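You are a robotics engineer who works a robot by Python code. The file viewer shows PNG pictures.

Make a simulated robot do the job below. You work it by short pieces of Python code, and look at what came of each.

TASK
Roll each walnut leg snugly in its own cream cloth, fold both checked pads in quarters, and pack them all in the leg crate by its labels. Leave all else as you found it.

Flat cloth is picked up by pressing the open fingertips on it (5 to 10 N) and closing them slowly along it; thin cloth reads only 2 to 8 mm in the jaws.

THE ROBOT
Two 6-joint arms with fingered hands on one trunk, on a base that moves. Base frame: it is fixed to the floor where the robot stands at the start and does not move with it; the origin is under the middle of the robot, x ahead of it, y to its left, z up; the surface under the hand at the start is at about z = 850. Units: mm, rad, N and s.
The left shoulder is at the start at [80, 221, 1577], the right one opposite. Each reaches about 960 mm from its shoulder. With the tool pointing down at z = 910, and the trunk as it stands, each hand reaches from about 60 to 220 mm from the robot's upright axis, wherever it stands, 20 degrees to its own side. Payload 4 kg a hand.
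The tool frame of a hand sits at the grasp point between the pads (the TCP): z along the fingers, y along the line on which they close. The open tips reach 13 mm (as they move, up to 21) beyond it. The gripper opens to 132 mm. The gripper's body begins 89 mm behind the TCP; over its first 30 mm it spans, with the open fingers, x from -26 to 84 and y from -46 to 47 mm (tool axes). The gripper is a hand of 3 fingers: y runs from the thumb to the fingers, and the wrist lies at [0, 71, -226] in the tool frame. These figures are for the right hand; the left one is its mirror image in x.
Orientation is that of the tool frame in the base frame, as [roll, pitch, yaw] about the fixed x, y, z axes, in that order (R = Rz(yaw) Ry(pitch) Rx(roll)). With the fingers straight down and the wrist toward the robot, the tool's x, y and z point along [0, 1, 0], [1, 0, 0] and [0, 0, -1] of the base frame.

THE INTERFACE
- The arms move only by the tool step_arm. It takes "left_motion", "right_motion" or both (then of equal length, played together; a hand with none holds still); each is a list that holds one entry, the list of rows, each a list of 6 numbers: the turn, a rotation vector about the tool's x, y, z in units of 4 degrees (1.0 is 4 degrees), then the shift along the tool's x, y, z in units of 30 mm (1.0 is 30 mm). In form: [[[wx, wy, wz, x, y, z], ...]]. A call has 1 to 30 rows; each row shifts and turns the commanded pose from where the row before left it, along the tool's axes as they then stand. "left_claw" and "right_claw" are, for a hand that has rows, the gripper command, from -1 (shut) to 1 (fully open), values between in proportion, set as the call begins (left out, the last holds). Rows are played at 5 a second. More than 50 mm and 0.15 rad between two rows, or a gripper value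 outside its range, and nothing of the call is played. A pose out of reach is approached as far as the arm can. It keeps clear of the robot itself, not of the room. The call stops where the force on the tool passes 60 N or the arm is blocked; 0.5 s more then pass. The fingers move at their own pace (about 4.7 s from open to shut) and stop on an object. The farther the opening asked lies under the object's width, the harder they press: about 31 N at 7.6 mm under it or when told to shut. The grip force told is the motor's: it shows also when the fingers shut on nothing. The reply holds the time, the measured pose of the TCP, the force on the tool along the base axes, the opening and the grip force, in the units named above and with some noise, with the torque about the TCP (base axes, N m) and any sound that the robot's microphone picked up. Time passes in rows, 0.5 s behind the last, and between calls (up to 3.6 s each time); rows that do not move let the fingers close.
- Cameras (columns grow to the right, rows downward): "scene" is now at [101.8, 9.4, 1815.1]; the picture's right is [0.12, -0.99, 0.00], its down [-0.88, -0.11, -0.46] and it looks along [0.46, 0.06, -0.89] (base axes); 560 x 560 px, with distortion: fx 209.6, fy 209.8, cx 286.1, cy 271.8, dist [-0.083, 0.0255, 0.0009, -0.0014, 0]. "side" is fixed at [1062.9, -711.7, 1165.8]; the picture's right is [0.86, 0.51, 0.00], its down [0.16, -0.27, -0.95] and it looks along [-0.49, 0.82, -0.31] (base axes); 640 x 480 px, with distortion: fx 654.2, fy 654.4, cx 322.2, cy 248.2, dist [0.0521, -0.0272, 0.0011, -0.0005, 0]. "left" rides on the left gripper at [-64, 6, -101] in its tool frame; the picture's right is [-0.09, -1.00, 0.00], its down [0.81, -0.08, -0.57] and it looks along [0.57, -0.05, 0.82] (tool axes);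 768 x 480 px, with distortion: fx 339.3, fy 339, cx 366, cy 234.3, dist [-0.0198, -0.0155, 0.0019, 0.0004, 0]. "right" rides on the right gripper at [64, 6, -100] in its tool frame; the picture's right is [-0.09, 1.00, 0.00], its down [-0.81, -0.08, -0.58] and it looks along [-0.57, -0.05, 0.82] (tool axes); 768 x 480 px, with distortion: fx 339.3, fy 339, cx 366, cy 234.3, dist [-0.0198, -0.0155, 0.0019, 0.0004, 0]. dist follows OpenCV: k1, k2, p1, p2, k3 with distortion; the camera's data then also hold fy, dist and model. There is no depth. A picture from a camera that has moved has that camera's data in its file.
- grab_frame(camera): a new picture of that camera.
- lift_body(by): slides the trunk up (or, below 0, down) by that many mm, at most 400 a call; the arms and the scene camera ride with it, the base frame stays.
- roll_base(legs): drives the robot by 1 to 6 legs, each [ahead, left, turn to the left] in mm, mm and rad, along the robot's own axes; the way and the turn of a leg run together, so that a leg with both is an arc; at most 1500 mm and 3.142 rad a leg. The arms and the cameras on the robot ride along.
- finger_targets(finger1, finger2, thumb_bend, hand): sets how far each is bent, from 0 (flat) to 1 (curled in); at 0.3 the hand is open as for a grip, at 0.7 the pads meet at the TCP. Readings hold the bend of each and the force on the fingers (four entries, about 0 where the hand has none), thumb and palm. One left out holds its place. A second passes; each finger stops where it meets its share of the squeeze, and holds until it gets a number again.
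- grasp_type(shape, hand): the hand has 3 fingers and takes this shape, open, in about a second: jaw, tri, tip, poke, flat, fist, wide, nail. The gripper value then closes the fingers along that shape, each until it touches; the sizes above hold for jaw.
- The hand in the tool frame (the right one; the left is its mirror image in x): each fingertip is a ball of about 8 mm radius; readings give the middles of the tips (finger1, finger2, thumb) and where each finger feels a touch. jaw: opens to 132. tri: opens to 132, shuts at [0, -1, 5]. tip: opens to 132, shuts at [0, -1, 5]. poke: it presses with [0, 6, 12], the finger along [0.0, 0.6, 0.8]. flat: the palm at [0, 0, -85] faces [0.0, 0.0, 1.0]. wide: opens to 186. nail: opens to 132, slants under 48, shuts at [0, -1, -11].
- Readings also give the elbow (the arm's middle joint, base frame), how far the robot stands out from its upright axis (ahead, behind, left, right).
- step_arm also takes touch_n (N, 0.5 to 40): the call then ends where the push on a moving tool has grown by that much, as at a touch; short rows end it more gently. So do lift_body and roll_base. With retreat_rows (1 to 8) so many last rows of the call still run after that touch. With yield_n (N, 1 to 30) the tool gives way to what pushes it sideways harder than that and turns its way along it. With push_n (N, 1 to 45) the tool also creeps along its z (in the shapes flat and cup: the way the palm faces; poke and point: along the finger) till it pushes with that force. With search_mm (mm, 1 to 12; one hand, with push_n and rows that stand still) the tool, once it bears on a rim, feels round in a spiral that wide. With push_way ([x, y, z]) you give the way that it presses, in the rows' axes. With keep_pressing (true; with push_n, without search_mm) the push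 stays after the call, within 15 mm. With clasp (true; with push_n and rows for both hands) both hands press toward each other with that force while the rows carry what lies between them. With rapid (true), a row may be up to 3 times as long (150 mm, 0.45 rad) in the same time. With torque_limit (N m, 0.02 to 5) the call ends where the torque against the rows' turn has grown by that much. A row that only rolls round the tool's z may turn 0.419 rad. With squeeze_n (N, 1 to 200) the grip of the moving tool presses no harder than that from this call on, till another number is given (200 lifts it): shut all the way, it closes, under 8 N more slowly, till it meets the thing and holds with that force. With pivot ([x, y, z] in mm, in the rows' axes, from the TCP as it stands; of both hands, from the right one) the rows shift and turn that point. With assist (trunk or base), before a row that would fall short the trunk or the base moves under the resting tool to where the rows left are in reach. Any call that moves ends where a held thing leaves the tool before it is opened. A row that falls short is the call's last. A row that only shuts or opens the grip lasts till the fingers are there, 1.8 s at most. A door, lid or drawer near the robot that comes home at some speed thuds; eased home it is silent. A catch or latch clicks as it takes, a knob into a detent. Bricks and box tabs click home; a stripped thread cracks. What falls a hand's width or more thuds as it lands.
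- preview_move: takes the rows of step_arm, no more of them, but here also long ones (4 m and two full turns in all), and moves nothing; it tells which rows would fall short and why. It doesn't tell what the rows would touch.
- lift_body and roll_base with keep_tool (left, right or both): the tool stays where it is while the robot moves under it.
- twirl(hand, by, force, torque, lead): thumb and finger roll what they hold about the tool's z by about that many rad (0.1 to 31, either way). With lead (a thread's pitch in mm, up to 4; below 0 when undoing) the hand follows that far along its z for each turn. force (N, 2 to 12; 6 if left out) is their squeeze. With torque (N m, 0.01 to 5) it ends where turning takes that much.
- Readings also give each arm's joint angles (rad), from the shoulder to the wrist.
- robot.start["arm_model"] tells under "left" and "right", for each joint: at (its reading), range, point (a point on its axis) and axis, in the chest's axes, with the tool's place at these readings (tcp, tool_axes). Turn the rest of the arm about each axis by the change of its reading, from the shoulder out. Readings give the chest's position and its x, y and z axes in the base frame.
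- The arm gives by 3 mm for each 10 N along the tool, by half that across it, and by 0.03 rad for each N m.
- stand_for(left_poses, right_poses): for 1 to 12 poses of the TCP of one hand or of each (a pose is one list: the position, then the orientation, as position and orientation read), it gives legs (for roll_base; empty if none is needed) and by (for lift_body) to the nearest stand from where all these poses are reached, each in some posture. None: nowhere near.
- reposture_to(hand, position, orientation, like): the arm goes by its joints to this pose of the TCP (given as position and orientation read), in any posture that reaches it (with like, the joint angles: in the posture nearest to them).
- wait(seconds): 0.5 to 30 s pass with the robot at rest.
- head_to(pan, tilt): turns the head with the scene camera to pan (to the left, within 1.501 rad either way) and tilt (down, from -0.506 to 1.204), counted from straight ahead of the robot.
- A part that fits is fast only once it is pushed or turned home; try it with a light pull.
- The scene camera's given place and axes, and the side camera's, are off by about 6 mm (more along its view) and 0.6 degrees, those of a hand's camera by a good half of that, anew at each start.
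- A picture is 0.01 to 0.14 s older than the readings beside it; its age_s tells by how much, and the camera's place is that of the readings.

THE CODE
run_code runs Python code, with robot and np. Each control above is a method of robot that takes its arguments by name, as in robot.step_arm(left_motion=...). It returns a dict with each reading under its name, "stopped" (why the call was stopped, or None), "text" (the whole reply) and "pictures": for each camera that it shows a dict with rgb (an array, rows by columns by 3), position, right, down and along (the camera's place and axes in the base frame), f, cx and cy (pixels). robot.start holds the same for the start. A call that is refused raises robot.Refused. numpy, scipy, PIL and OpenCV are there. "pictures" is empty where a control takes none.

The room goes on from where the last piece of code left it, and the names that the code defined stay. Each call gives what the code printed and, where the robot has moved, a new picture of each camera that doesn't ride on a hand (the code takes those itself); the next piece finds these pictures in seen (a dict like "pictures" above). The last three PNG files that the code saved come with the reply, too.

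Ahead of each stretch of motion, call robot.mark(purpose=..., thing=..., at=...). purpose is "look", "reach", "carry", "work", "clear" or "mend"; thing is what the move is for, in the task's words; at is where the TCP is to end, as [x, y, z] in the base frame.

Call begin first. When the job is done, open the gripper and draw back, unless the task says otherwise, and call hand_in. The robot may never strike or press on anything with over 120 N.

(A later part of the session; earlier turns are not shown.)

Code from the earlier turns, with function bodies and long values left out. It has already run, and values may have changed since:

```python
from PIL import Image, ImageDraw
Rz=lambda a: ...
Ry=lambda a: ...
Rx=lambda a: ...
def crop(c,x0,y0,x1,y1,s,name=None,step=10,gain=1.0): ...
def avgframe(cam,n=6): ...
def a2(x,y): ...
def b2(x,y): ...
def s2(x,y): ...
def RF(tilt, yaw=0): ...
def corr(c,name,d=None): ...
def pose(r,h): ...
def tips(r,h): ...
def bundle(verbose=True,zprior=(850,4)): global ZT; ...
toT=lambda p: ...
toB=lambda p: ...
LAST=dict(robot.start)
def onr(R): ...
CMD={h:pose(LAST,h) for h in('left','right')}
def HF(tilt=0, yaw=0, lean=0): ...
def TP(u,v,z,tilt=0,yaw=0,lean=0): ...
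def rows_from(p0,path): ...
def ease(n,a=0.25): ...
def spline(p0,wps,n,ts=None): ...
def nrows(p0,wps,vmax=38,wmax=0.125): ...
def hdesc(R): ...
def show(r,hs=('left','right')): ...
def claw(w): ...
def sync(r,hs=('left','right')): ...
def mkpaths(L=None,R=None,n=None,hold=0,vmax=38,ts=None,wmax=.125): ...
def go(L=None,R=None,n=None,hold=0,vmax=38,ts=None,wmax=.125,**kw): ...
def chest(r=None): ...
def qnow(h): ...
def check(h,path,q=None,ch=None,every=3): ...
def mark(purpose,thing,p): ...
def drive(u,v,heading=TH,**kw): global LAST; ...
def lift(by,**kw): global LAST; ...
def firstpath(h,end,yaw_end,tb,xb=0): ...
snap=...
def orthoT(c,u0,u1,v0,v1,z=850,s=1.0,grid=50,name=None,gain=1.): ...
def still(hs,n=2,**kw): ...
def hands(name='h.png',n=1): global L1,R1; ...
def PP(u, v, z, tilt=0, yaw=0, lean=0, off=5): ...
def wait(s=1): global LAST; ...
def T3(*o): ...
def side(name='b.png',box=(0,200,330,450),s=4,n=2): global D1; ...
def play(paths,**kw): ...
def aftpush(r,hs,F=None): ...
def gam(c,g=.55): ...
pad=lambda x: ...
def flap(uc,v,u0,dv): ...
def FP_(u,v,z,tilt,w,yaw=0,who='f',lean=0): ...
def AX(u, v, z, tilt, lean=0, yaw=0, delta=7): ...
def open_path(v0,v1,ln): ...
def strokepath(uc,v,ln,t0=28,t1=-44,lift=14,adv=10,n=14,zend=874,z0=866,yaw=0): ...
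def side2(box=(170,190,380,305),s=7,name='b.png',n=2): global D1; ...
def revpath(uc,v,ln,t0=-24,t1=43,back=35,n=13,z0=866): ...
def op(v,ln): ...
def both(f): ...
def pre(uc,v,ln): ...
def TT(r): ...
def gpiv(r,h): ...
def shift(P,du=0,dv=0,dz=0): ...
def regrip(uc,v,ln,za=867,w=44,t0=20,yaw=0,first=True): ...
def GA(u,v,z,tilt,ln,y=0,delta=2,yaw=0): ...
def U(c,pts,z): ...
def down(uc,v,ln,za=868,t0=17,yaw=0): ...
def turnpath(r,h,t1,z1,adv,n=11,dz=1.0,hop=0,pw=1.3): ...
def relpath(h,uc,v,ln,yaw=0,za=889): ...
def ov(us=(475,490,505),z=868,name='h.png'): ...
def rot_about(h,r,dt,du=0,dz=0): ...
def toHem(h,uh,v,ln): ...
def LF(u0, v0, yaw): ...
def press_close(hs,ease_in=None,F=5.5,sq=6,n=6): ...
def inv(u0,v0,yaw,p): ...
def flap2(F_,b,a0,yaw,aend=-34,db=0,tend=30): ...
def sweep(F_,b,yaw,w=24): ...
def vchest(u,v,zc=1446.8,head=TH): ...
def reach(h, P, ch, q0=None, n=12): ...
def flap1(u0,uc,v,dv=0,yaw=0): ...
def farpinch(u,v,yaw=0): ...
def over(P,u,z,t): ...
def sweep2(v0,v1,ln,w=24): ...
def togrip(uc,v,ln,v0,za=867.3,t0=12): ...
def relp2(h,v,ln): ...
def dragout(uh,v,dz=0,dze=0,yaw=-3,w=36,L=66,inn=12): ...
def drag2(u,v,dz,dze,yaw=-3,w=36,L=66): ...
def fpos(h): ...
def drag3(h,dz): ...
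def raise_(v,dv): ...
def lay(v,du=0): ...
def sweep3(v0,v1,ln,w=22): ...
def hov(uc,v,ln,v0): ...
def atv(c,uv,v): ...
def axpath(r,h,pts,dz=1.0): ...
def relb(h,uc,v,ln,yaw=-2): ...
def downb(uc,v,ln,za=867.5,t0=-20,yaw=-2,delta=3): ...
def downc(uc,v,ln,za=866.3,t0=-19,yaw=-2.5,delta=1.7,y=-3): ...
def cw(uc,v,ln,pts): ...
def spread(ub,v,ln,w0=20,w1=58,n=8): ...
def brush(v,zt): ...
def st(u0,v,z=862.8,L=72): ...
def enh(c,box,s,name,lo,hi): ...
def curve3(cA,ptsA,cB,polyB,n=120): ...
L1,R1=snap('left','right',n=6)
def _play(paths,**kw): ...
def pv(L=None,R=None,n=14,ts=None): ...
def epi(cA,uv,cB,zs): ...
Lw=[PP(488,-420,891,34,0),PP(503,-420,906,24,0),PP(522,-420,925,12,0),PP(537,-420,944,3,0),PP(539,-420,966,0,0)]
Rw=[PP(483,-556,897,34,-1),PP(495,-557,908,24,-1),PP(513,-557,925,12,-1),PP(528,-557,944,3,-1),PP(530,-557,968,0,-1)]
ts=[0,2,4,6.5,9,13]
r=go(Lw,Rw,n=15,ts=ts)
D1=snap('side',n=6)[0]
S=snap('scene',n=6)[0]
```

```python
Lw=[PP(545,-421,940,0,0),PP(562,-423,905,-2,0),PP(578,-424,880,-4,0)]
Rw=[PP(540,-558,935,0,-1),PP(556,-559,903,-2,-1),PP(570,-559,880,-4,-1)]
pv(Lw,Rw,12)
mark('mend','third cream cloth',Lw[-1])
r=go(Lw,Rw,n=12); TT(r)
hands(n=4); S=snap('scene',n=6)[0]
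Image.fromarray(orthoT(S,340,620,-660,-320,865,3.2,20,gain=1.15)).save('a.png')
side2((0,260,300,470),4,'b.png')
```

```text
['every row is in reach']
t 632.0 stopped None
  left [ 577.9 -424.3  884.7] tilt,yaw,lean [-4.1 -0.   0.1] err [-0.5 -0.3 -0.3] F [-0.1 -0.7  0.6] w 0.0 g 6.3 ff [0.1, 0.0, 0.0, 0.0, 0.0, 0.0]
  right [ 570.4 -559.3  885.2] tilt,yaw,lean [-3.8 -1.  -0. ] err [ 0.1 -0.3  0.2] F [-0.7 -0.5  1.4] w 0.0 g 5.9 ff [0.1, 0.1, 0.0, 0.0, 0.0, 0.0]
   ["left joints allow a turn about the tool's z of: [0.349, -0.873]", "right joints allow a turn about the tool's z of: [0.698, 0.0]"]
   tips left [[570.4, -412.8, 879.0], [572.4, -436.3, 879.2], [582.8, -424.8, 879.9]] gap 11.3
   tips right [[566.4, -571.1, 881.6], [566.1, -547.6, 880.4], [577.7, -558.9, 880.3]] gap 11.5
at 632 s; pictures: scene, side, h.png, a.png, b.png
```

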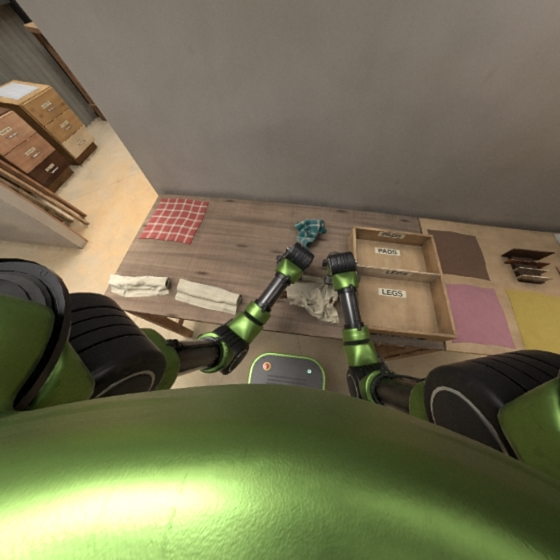

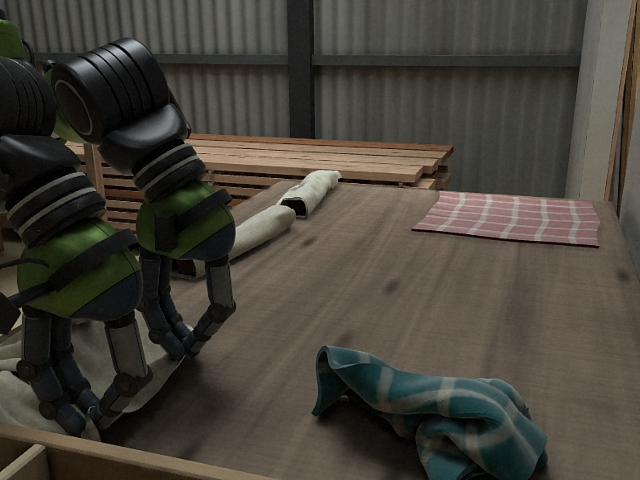

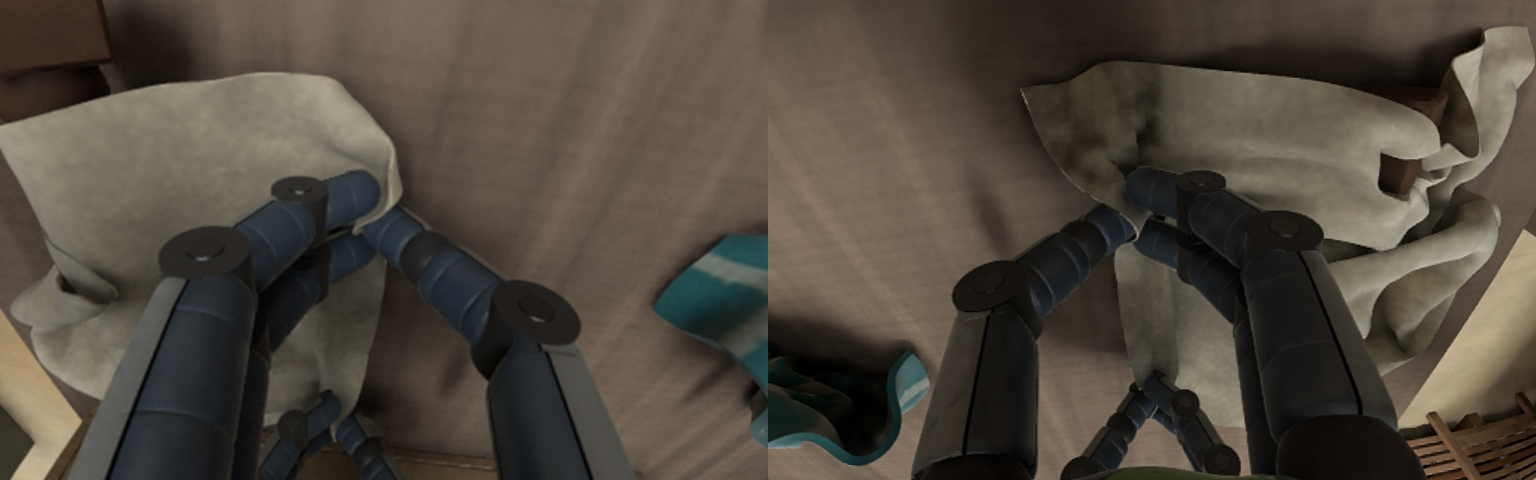

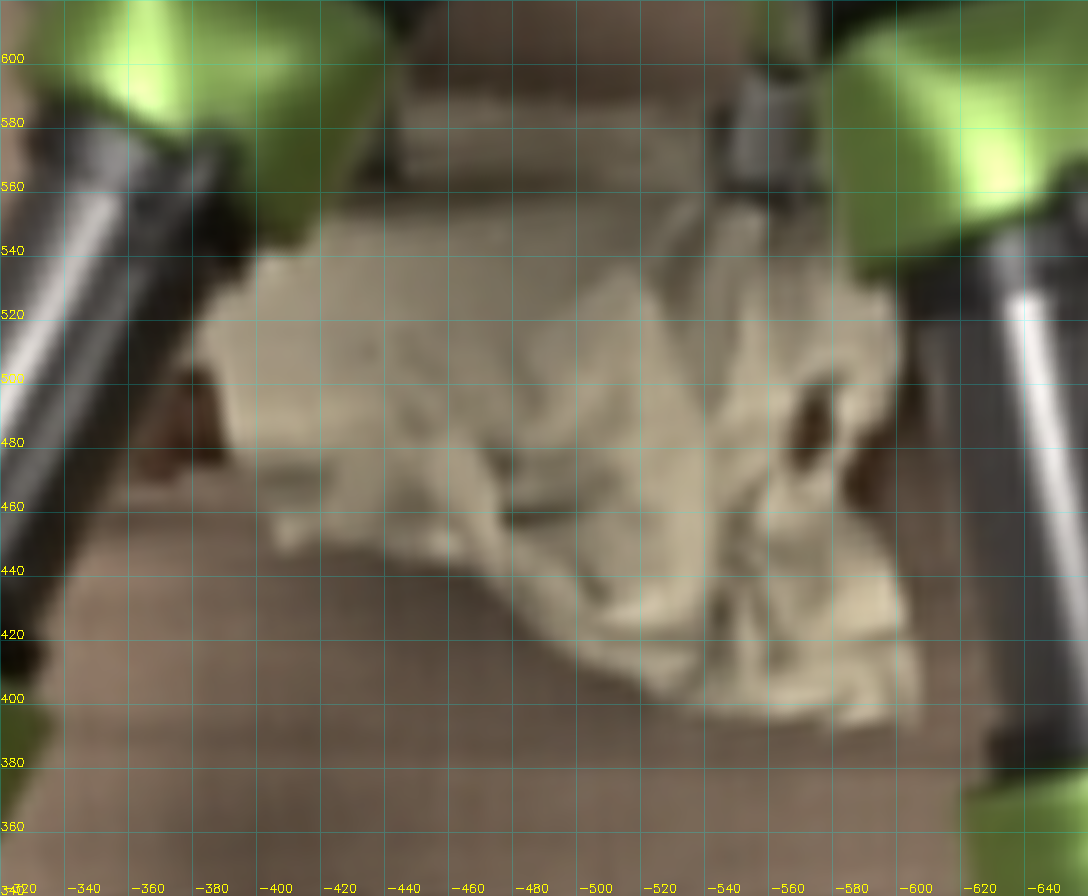

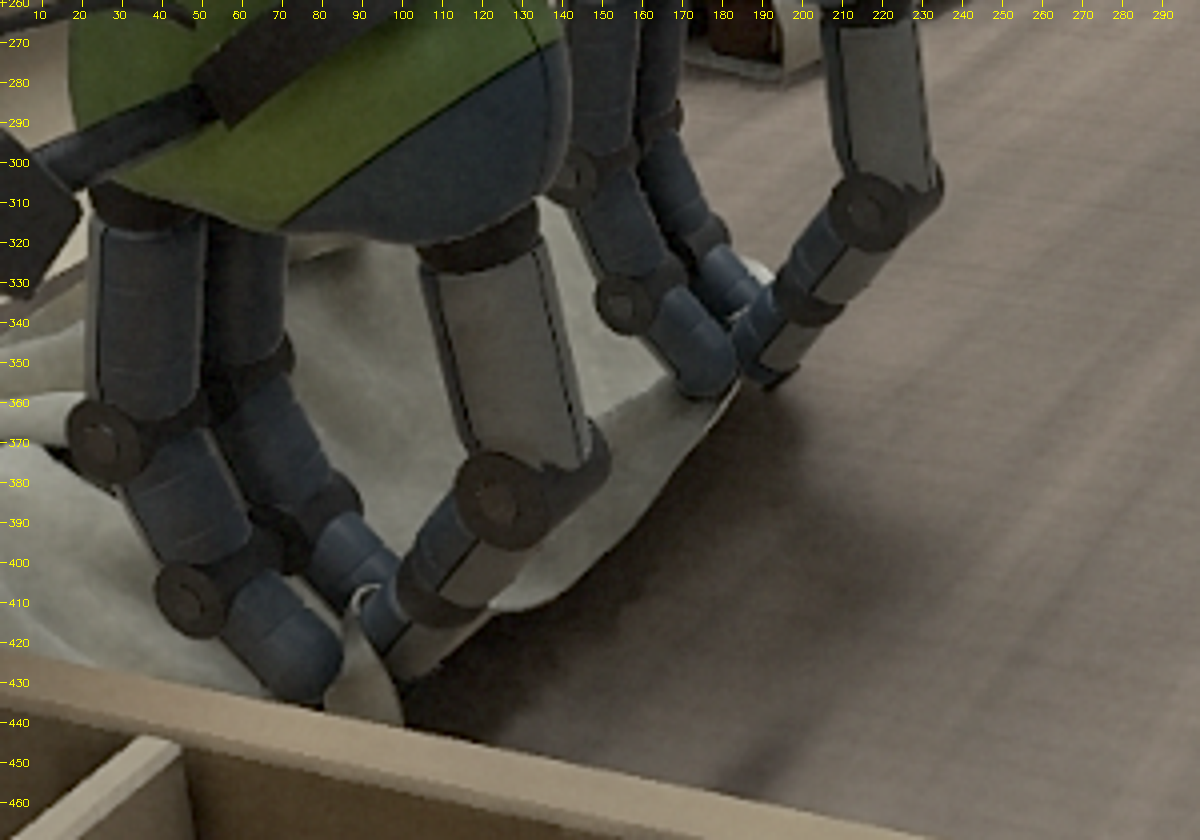

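```python
hands(n=8)
crop(gam(R1,.6),560,10,768,400,2.8,'a.png')
crop(gam(L1,.7),0,0,240,440,2.6,'b.png')
for z in(865,880,895,910): print(z,U(L1,[(108,62),(103,2),(2,70)],z),U(R1,[(672,90),(605,88),(630,175)],z))
```

```text
865 [[484.4, -382.5, 865.0], [487.7, -364.8, 865.0], [440.4, -387.1, 865.0]] [[447.3, -588.3, 865.0], [476.0, -591.6, 865.0], [453.5, -552.4, 865.0]]
880 [[496.3, -379.5, 880.0], [499.2, -364.1, 880.0], [458.0, -383.5, 880.0]] [[461.8, -593.0, 880.0], [487.1, -595.9, 880.0], [467.2, -561.2, 880.0]]
895 [[508.1, -376.5, 895.0], [510.6, -363.4, 895.0], [475.5, -379.9, 895.0]] [[476.2, -597.7, 895.0], [498.2, -600.2, 895.0], [480.9, -570.1, 895.0]]
910 [[520.0, -373.5, 910.0], [522.0, -362.7, 910.0], [493.0, -376.4, 910.0]] [[490.6, -602.3, 910.0], [509.2, -604.5, 910.0], [494.6, -579.0, 910.0]]
at 632 s; pictures: h.png, a.png, b.png
```

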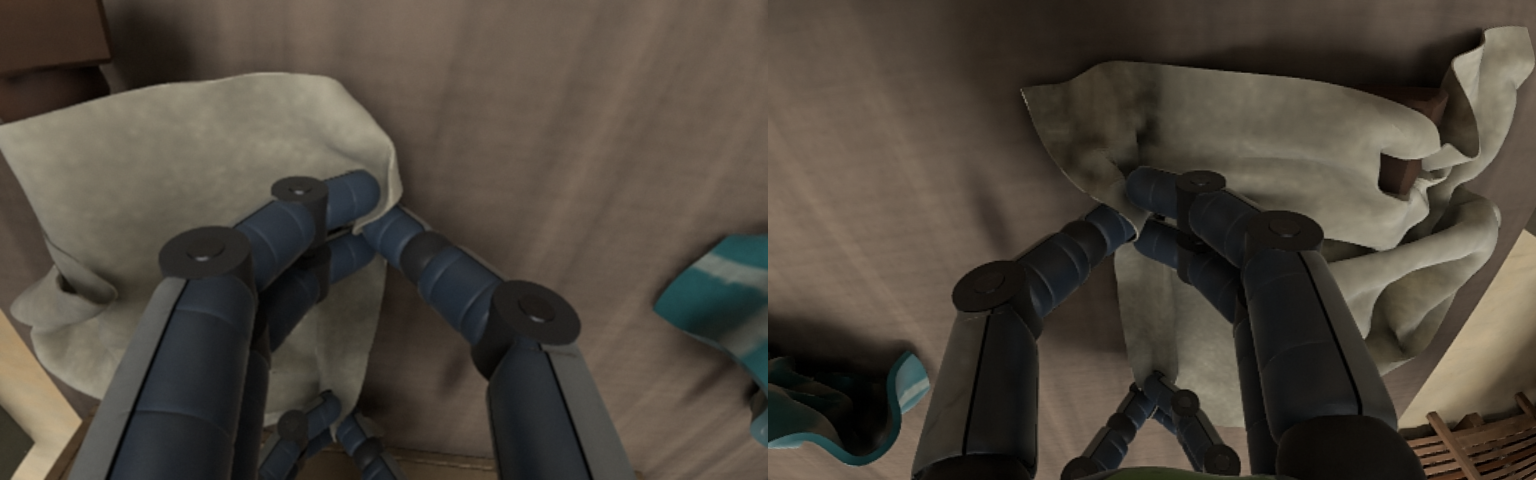

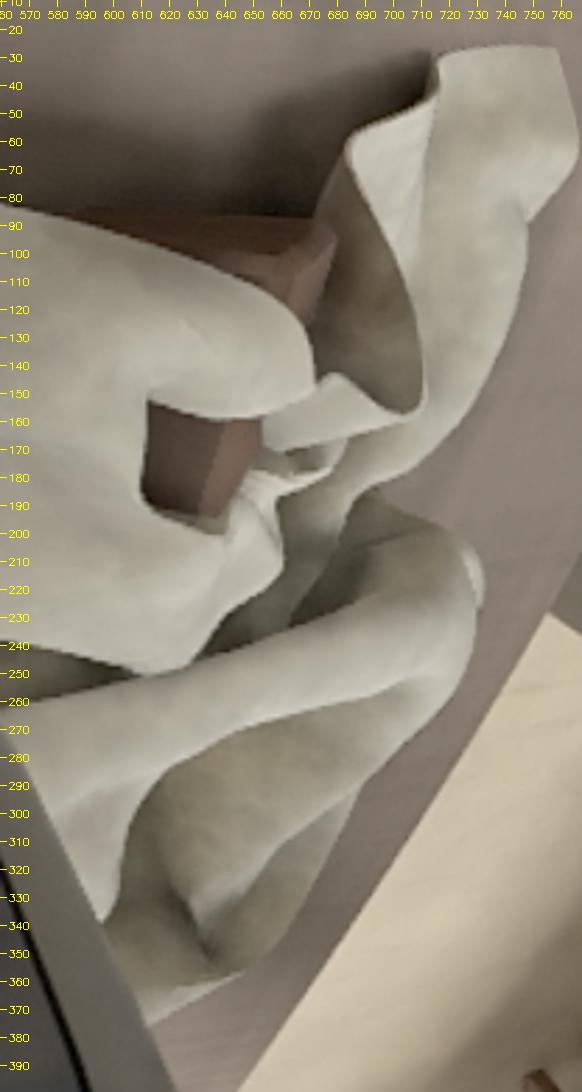

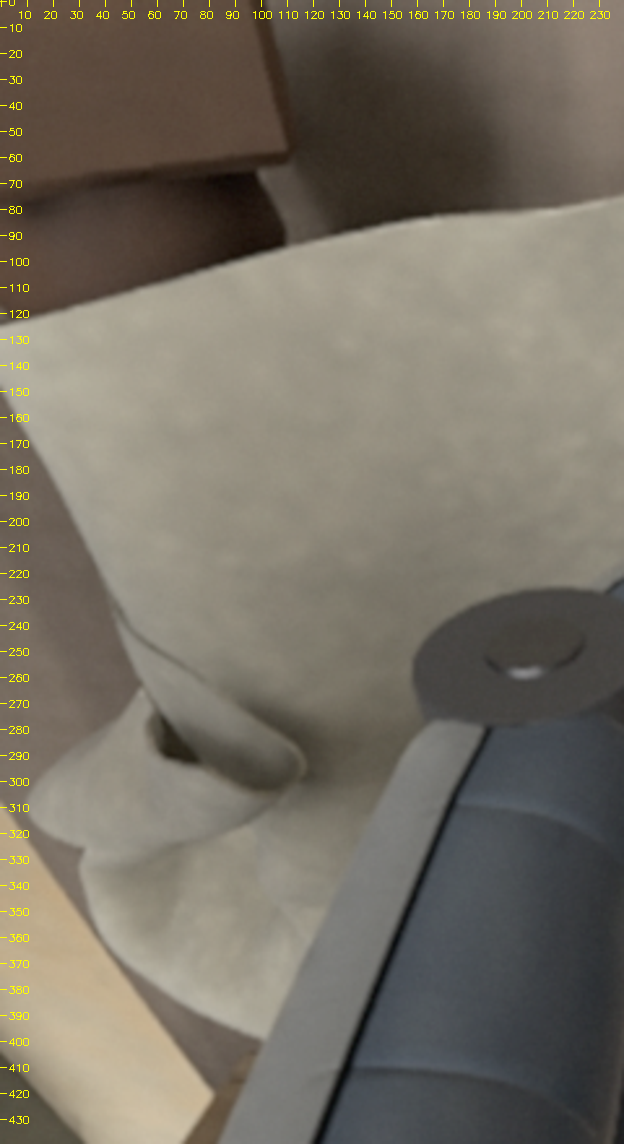

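```python
Lw=[PP(568,-424,915,-2,0),PP(535,-428,958,0,0),PP(492,-436,985,3,0)]
Rw=[PP(560,-559,915,-2,-1),PP(528,-563,958,0,-1),PP(486,-571,985,3,-1)]
pv(Lw,Rw,12)
mark('mend','third cream cloth',Lw[-1])
r=go(Lw,Rw,n=12); TT(r)
hands(n=4); S=snap('scene',n=6)[0]
side2((0,200,300,470),3.5,'b.png')
```

```text
['every row is in reach']
t 635.0 stopped None
  left [ 491.4 -436.5  989. ] tilt,yaw,lean [ 2.9  0.1 -0. ] err [-0.3 -0.5 -1. ] F [ 0.3 -0.6  0. ] w 0.0 g 5.1 ff [0.0, 0.0, 0.0, 0.1, 0.0, 0.0]
  right [ 486.3 -571.   990.7] tilt,yaw,lean [ 2.7 -1.   0.1] err [0.5 0.  0.7] F [ 0.7 -0.5  0.7] w 0.0 g 6.0 ff [0.1, 0.0, 0.0, 0.0, 0.0, 0.0]
   ["left joints allow a turn about the tool's z of: [0.349, -0.873]", "right joints allow a turn about the tool's z of: [0.698, 0.0]"]
   tips left [[484.7, -425.0, 982.5], [486.7, -448.5, 982.8], [497.0, -437.0, 984.9]] gap 11.3
   tips right [[482.6, -582.8, 986.7], [482.5, -559.3, 985.4], [494.1, -570.6, 986.7]] gap 11.5
at 636 s; pictures: scene, side, h.png, b.png
```

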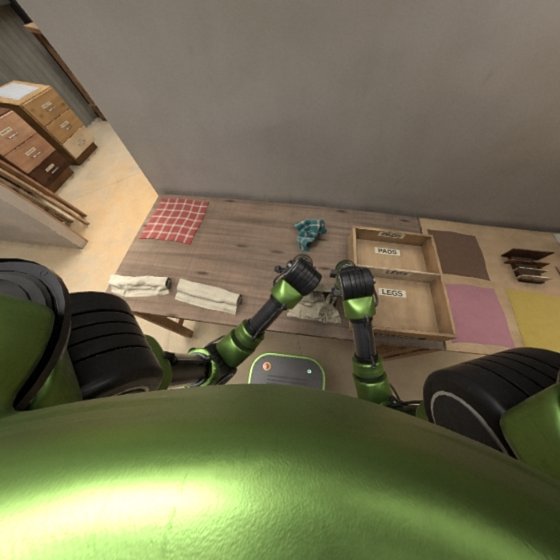

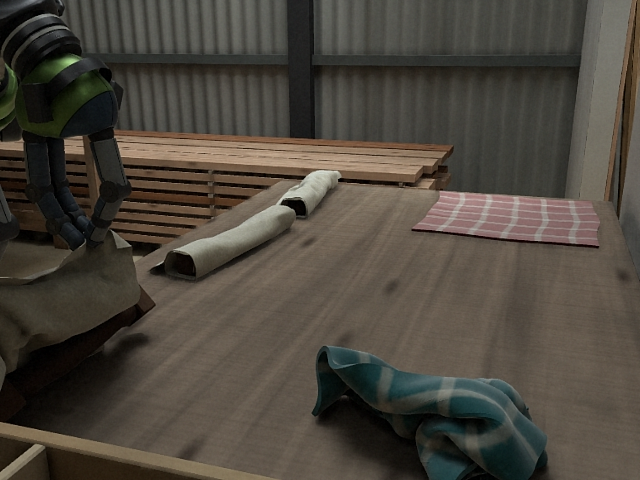

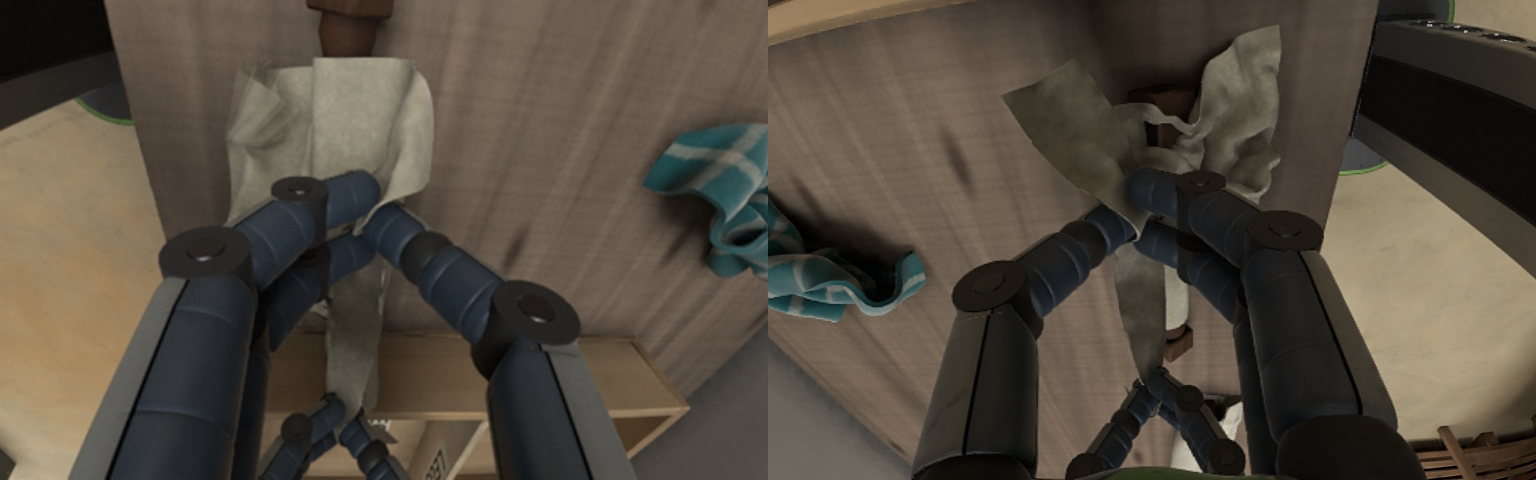

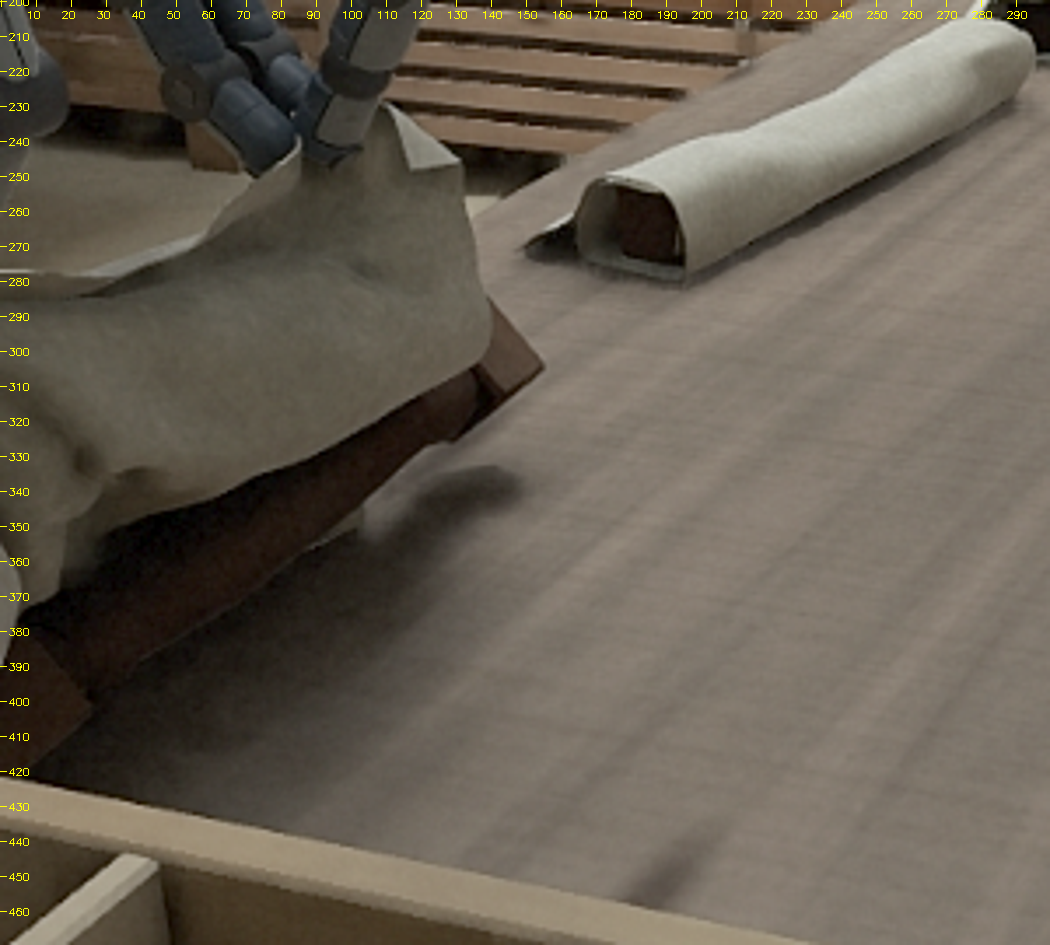

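```python
Lw=[PP(462,-452,975,5,0),PP(432,-474,938,8,0,-3)]
Rw=[PP(480,-582,982,3,-1),PP(472,-594,972,3,-1,3)]
print(hdesc(HF(0,0,6)), toT(HF(0,0,6)[:,2]))
pv(Lw,Rw,8)
```

```text
[-0.  0.  6.] [-0.    0.1  -0.99]
   ['every row is in reach']
at 639 s; pictures: scene, side
```

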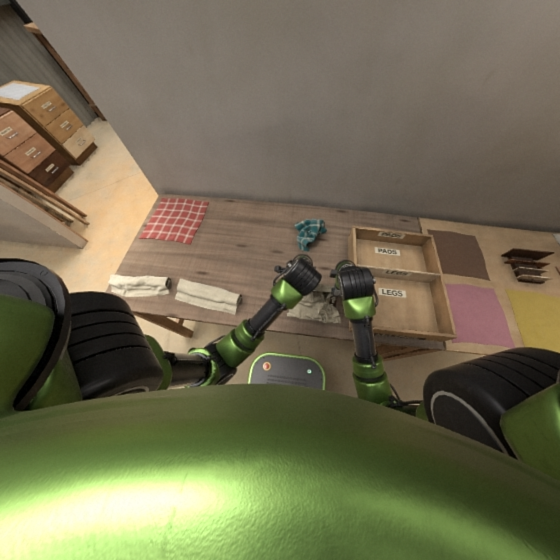

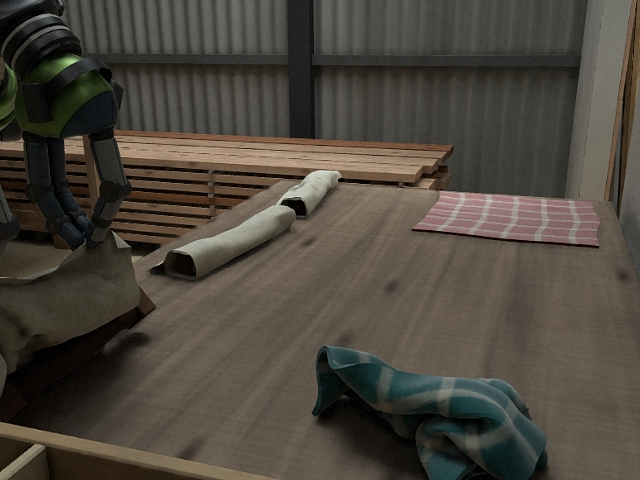

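```python
mark('mend','third cream cloth',Lw[-1])
r=go(Lw,Rw,n=8)
r=go([shift(CMD['left'],-2,0,0),PP(432,-462,955,6,0,-3),PP(470,-425,950,3,0,-3)],None,n=9,ts=[0,3,6,9],lw=50); TT(r)
hands(n=4); side2((0,200,300,470),3.5,'b.png')
```

```text
t 641.6 stopped None
  left [ 431.1 -474.9  942.7] tilt,yaw,lean [ 8.   0.1 -3.1] err [-0.2 -1.2 -0.2] F [ 0.1 -0.7 -0.3] w 0.0 g 5.4 ff [0.1, 0.0, 0.0, 0.1, 0.0, 0.0]
  right [ 472.1 -594.5  977.7] tilt,yaw,lean [ 3.1 -0.9  2.8] err [ 0.4 -0.3  0.7] F [ 1.2 -0.7  0.8] w 0.0 g 6.3 ff [0.0, 0.1, 0.0, 0.0, 0.0, 0.0]
   ["left joints allow a turn about the tool's z of: [0.698, -0.873]", "right joints allow a turn about the tool's z of: [1.222, 0.0]"]
t 644.8 stopped None
  left [ 469.2 -425.1  954.6] tilt,yaw,lean [ 3.   0.3 -2.8] err [-0.5 -0.4 -0.4] F [ 0.  -0.7 -0.4] w 49.1 g 0.0 ff [0.1, 0.1, 0.0, 0.0, 0.0, 0.1]
   ["left joints allow a turn about the tool's z of: [0.349, -1.047]"]
   tips left [[435.6, -413.3, 946.6], [436.9, -437.8, 948.8], [503.8, -424.6, 952.4]] gap 67.7
   tips right [[468.3, -606.1, 973.1], [468.2, -582.6, 973.0], [479.7, -593.9, 973.8]] gap 11.5
at 646 s; pictures: scene, side, h.png, b.png
```

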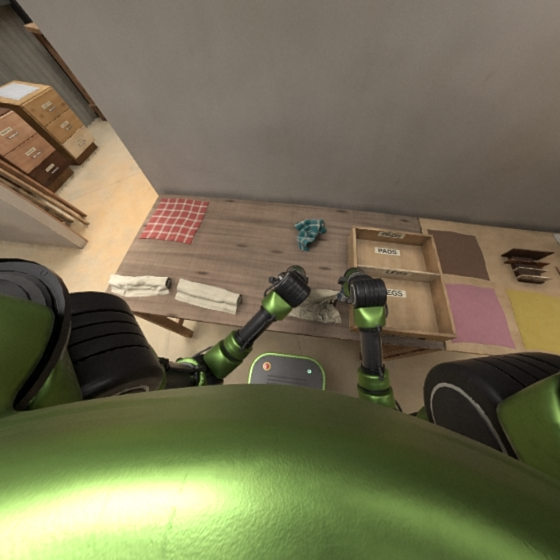

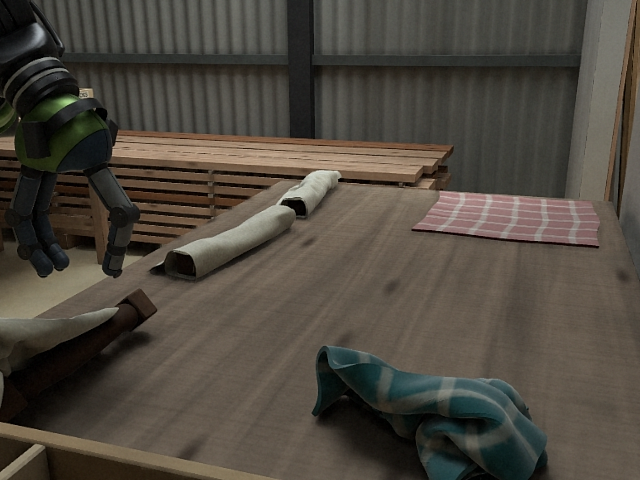

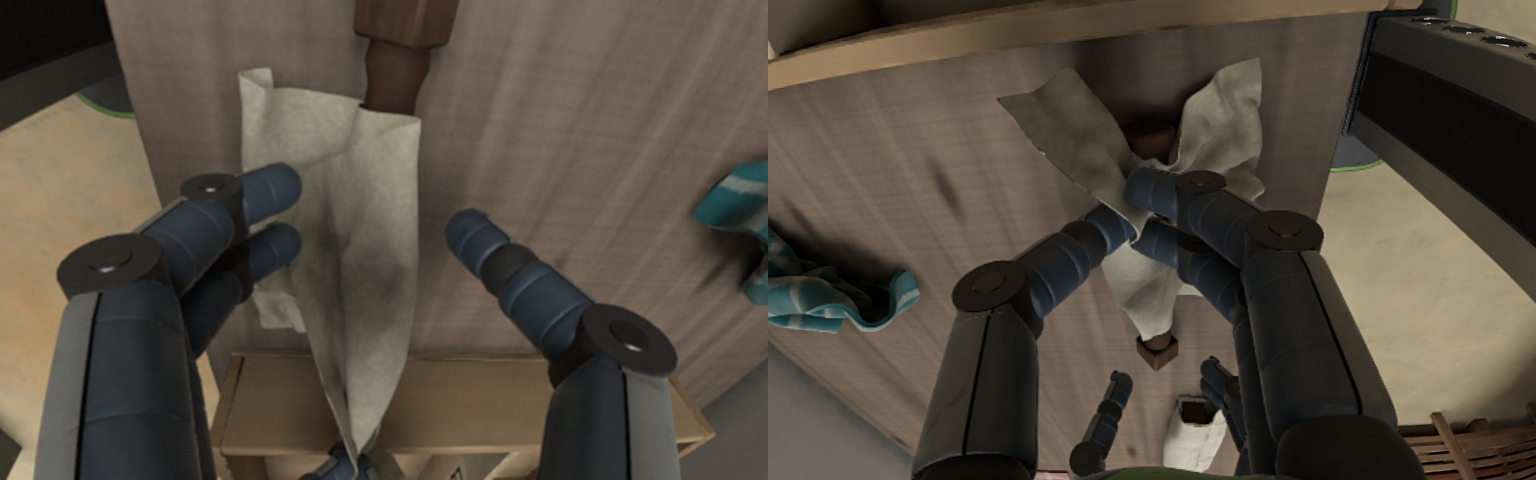

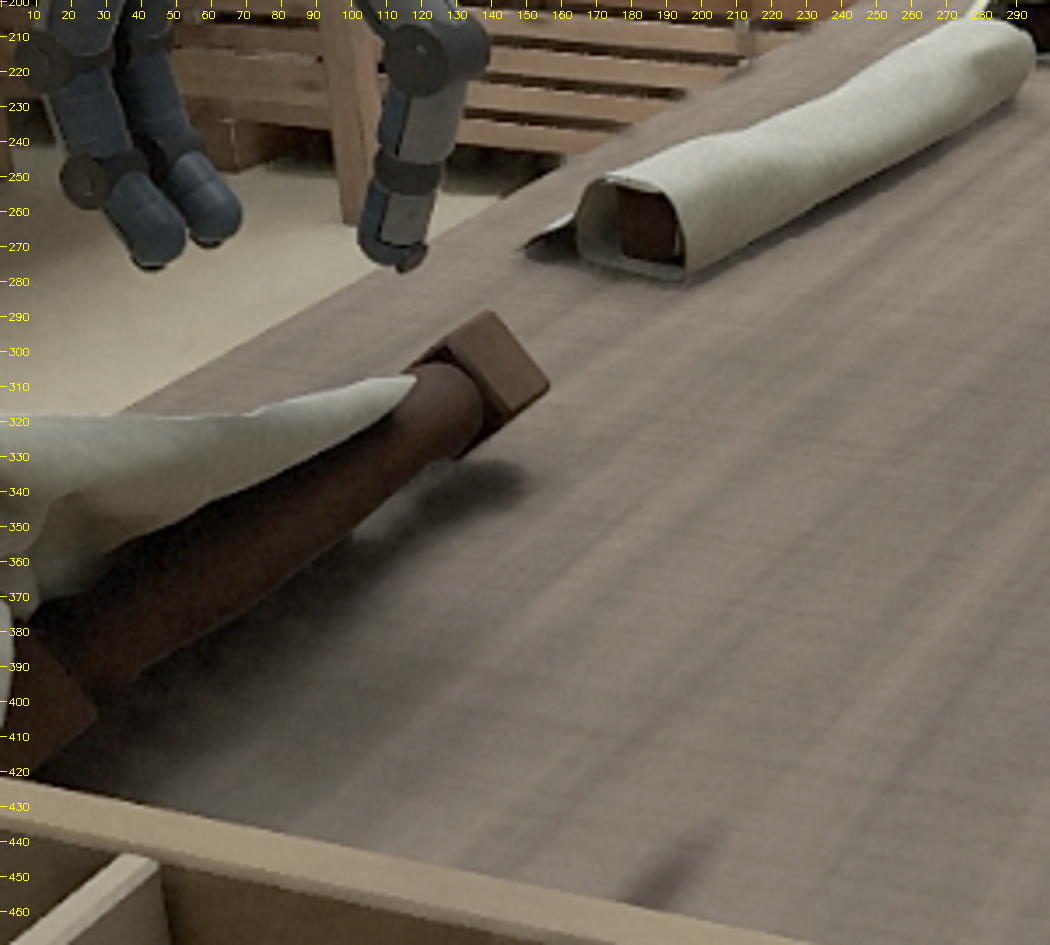

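```python
Rw=[PP(445,-600,968,5,-1,3),PP(418,-606,948,8,-1,3)]
Lw=[PP(482,-420,945,2,2,-2),PP(487,-415,930,0,3,0)]
pv(Lw,Rw,7)
mark('mend','third walnut leg',Lw[-1])
r=go(Lw,Rw,n=7)
hands(n=4); side2((0,200,300,470),3.5,'b.png')
```

```text
['every row is in reach']
t 648.7 stopped None
  left [ 486.1 -415.7  934.4] tilt,yaw,lean [0.1 2.9 0.1] err [-0.9 -0.7 -0.6] F [ 0.5 -0.1  0. ] w 49.1 g 0.0 ff [0.0, 0.0, 0.0, 0.0, 0.0, 0.1]
  right [ 417.7 -606.4  954. ] tilt,yaw,lean [ 8.  -0.8  3.1] err [ 0.4 -0.2  1.1] F [ 0.1 -0.2  1. ] w 0.0 g 5.8 ff [0.0, 0.1, 0.0, 0.0, 0.1, 0.0]
   ["left joints allow a turn about the tool's z of: [0.349, -1.047]", "right joints allow a turn about the tool's z of: [1.396, 0.0]"]
at 649 s; pictures: scene, side, h.png, b.png
```

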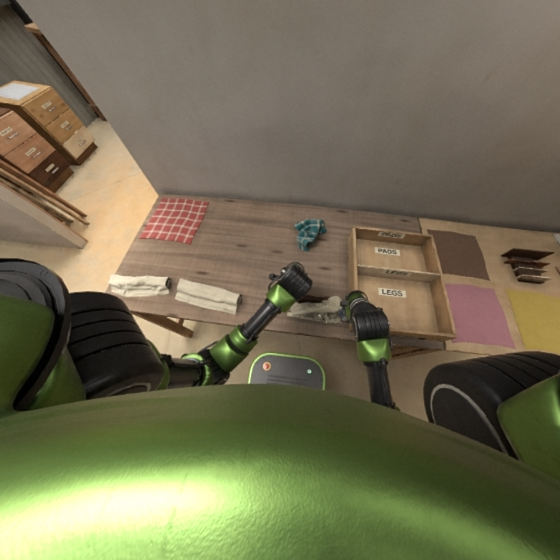

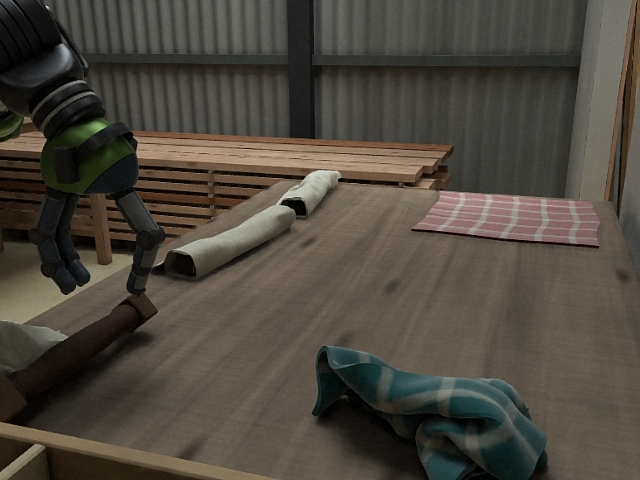

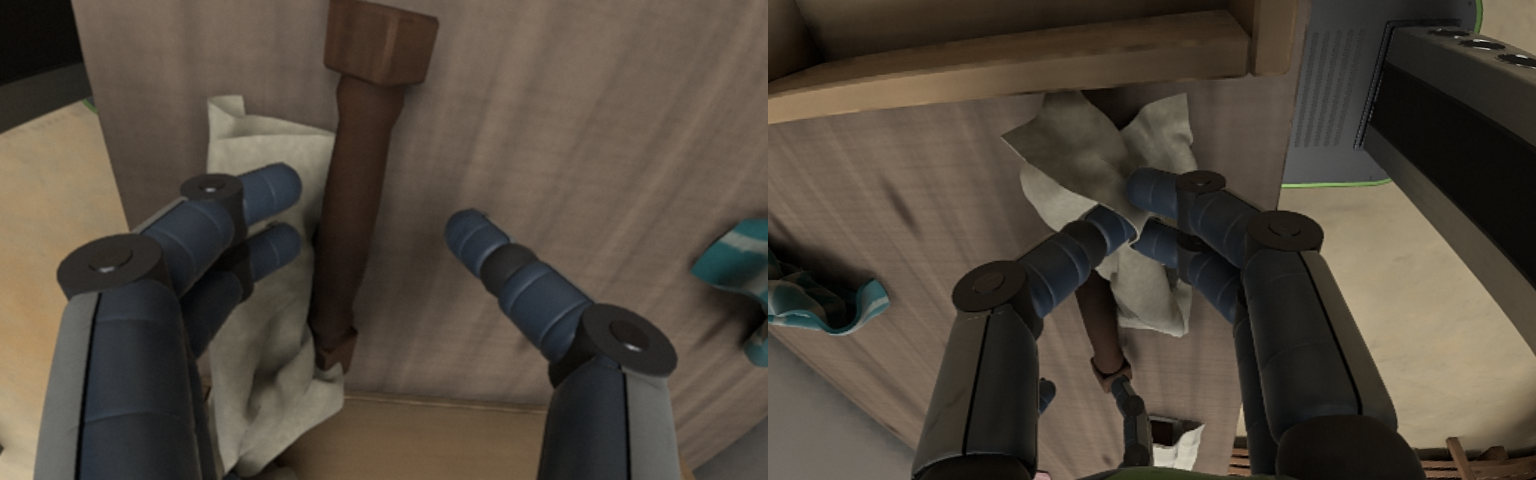

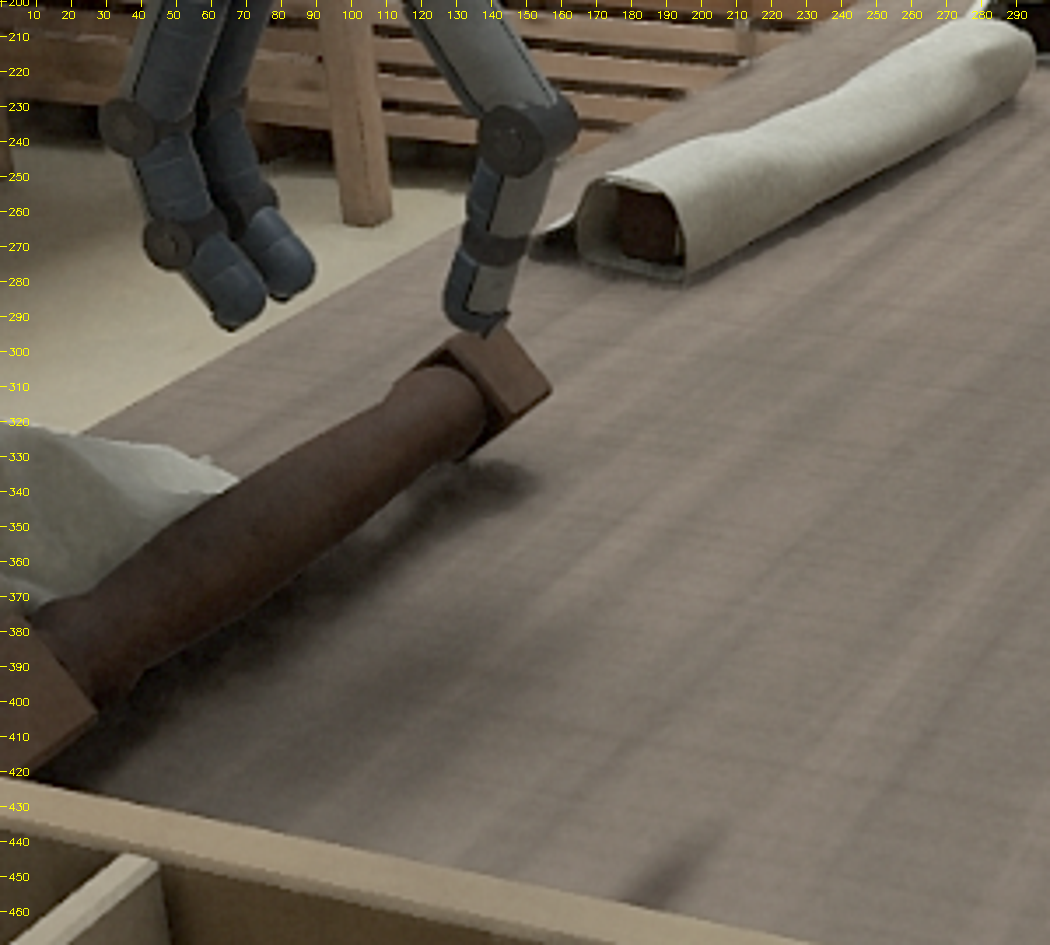

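```python
print('Ltop',T3((L1,(388,85)),(D1,(127,299))),'Lfar',T3((L1,(424,80)),(D1,(145,319))))
print('Rtop',T3((L1,(330,347)),(D1,(8,376))),'Rfar',T3((L1,(357,333)),(D1,(28,403))))
for z in(872,877,882): print(z,U(L1,[(327,170),(385,170),(316,240),(368,245),(312,300),(354,305)],z))
crop(gam(L1,.6),240,280,400,440,6,'a.png')
```

```text
Ltop (array([ 485. , -376.6,  896.7]), array([2.4, 2.4])) Lfar (array([ 502.6, -375.5,  875.5]), array([1.4, 1.4]))
Rtop (array([ 478.7, -539.3,  891.6]), array([1.2, 1.2])) Rfar (array([ 498. , -544.2,  872.9]), array([0.2, 0.2]))
872 [[466.3, -423.8, 872.0], [495.2, -419.5, 872.0], [463.7, -468.1, 872.0], [493.9, -467.2, 872.0], [464.3, -517.1, 872.0], [492.2, -517.7, 872.0]]
877 [[466.5, -421.5, 877.0], [494.5, -417.3, 877.0], [464.0, -464.4, 877.0], [493.3, -463.6, 877.0], [464.6, -511.9, 877.0], [491.7, -512.4, 877.0]]
882 [[466.8, -419.2, 882.0], [493.9, -415.2, 882.0], [464.4, -460.7, 882.0], [492.7, -459.9, 882.0], [464.9, -506.6, 882.0], [491.1, -507.2, 882.0]]
at 649 s; pictures: a.png
```

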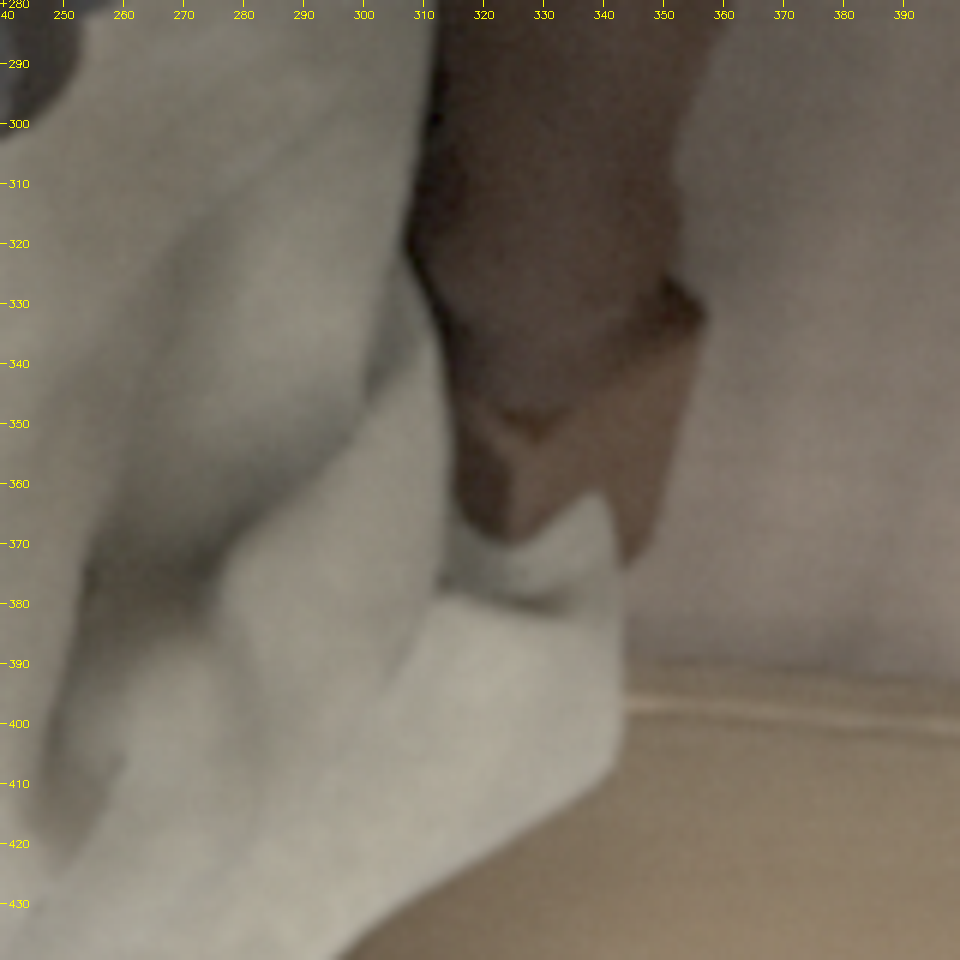

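```python
Lw=[TP(481,-445,912,0,0),TP(479.5,-452,879,-2,-1)]
pv(Lw,None,7)
mark('mend','third walnut leg',Lw[-1])
r=go(Lw,None,n=7,lw=40,quiet=True)
r=still(['left'],4,lw=0,squeeze_n=18); TT(r)
hands(n=4); side2((0,240,300,470),3.5,'b.png')
```

```text
['every row is in reach']
t 653.1 stopped None
  left [ 478.6 -453.1  878.1] tilt,yaw,lean [-2.2 -0.8 -0. ] err [-0.9 -1.1 -0.9] F [-0.1 -0.8  0.3] w 7.0 g 17.3 ff [0.0, 0.6, 0.0, 0.0, 0.8, 0.0]
   ['left_mean force: [0.13, -0.86, 0.35]', 'left_touch: [-, [12.1, 19.1, -20.5], [0.0, -9.5, -18.9]]', 'right_mean force: [0.17, -0.49, 1.12]', "left joints allow a turn about the tool's z of: [0.524, -1.222]"]
   tips left [[474.1, -440.7, 876.4], [474.2, -464.4, 876.8], [481.7, -452.8, 878.9]] gap 7.4
   tips right [[414.6, -618.2, 948.9], [414.5, -594.7, 948.8], [425.9, -606.1, 950.5]] gap 11.5
at 654 s; pictures: scene, side, h.png, b.png
```

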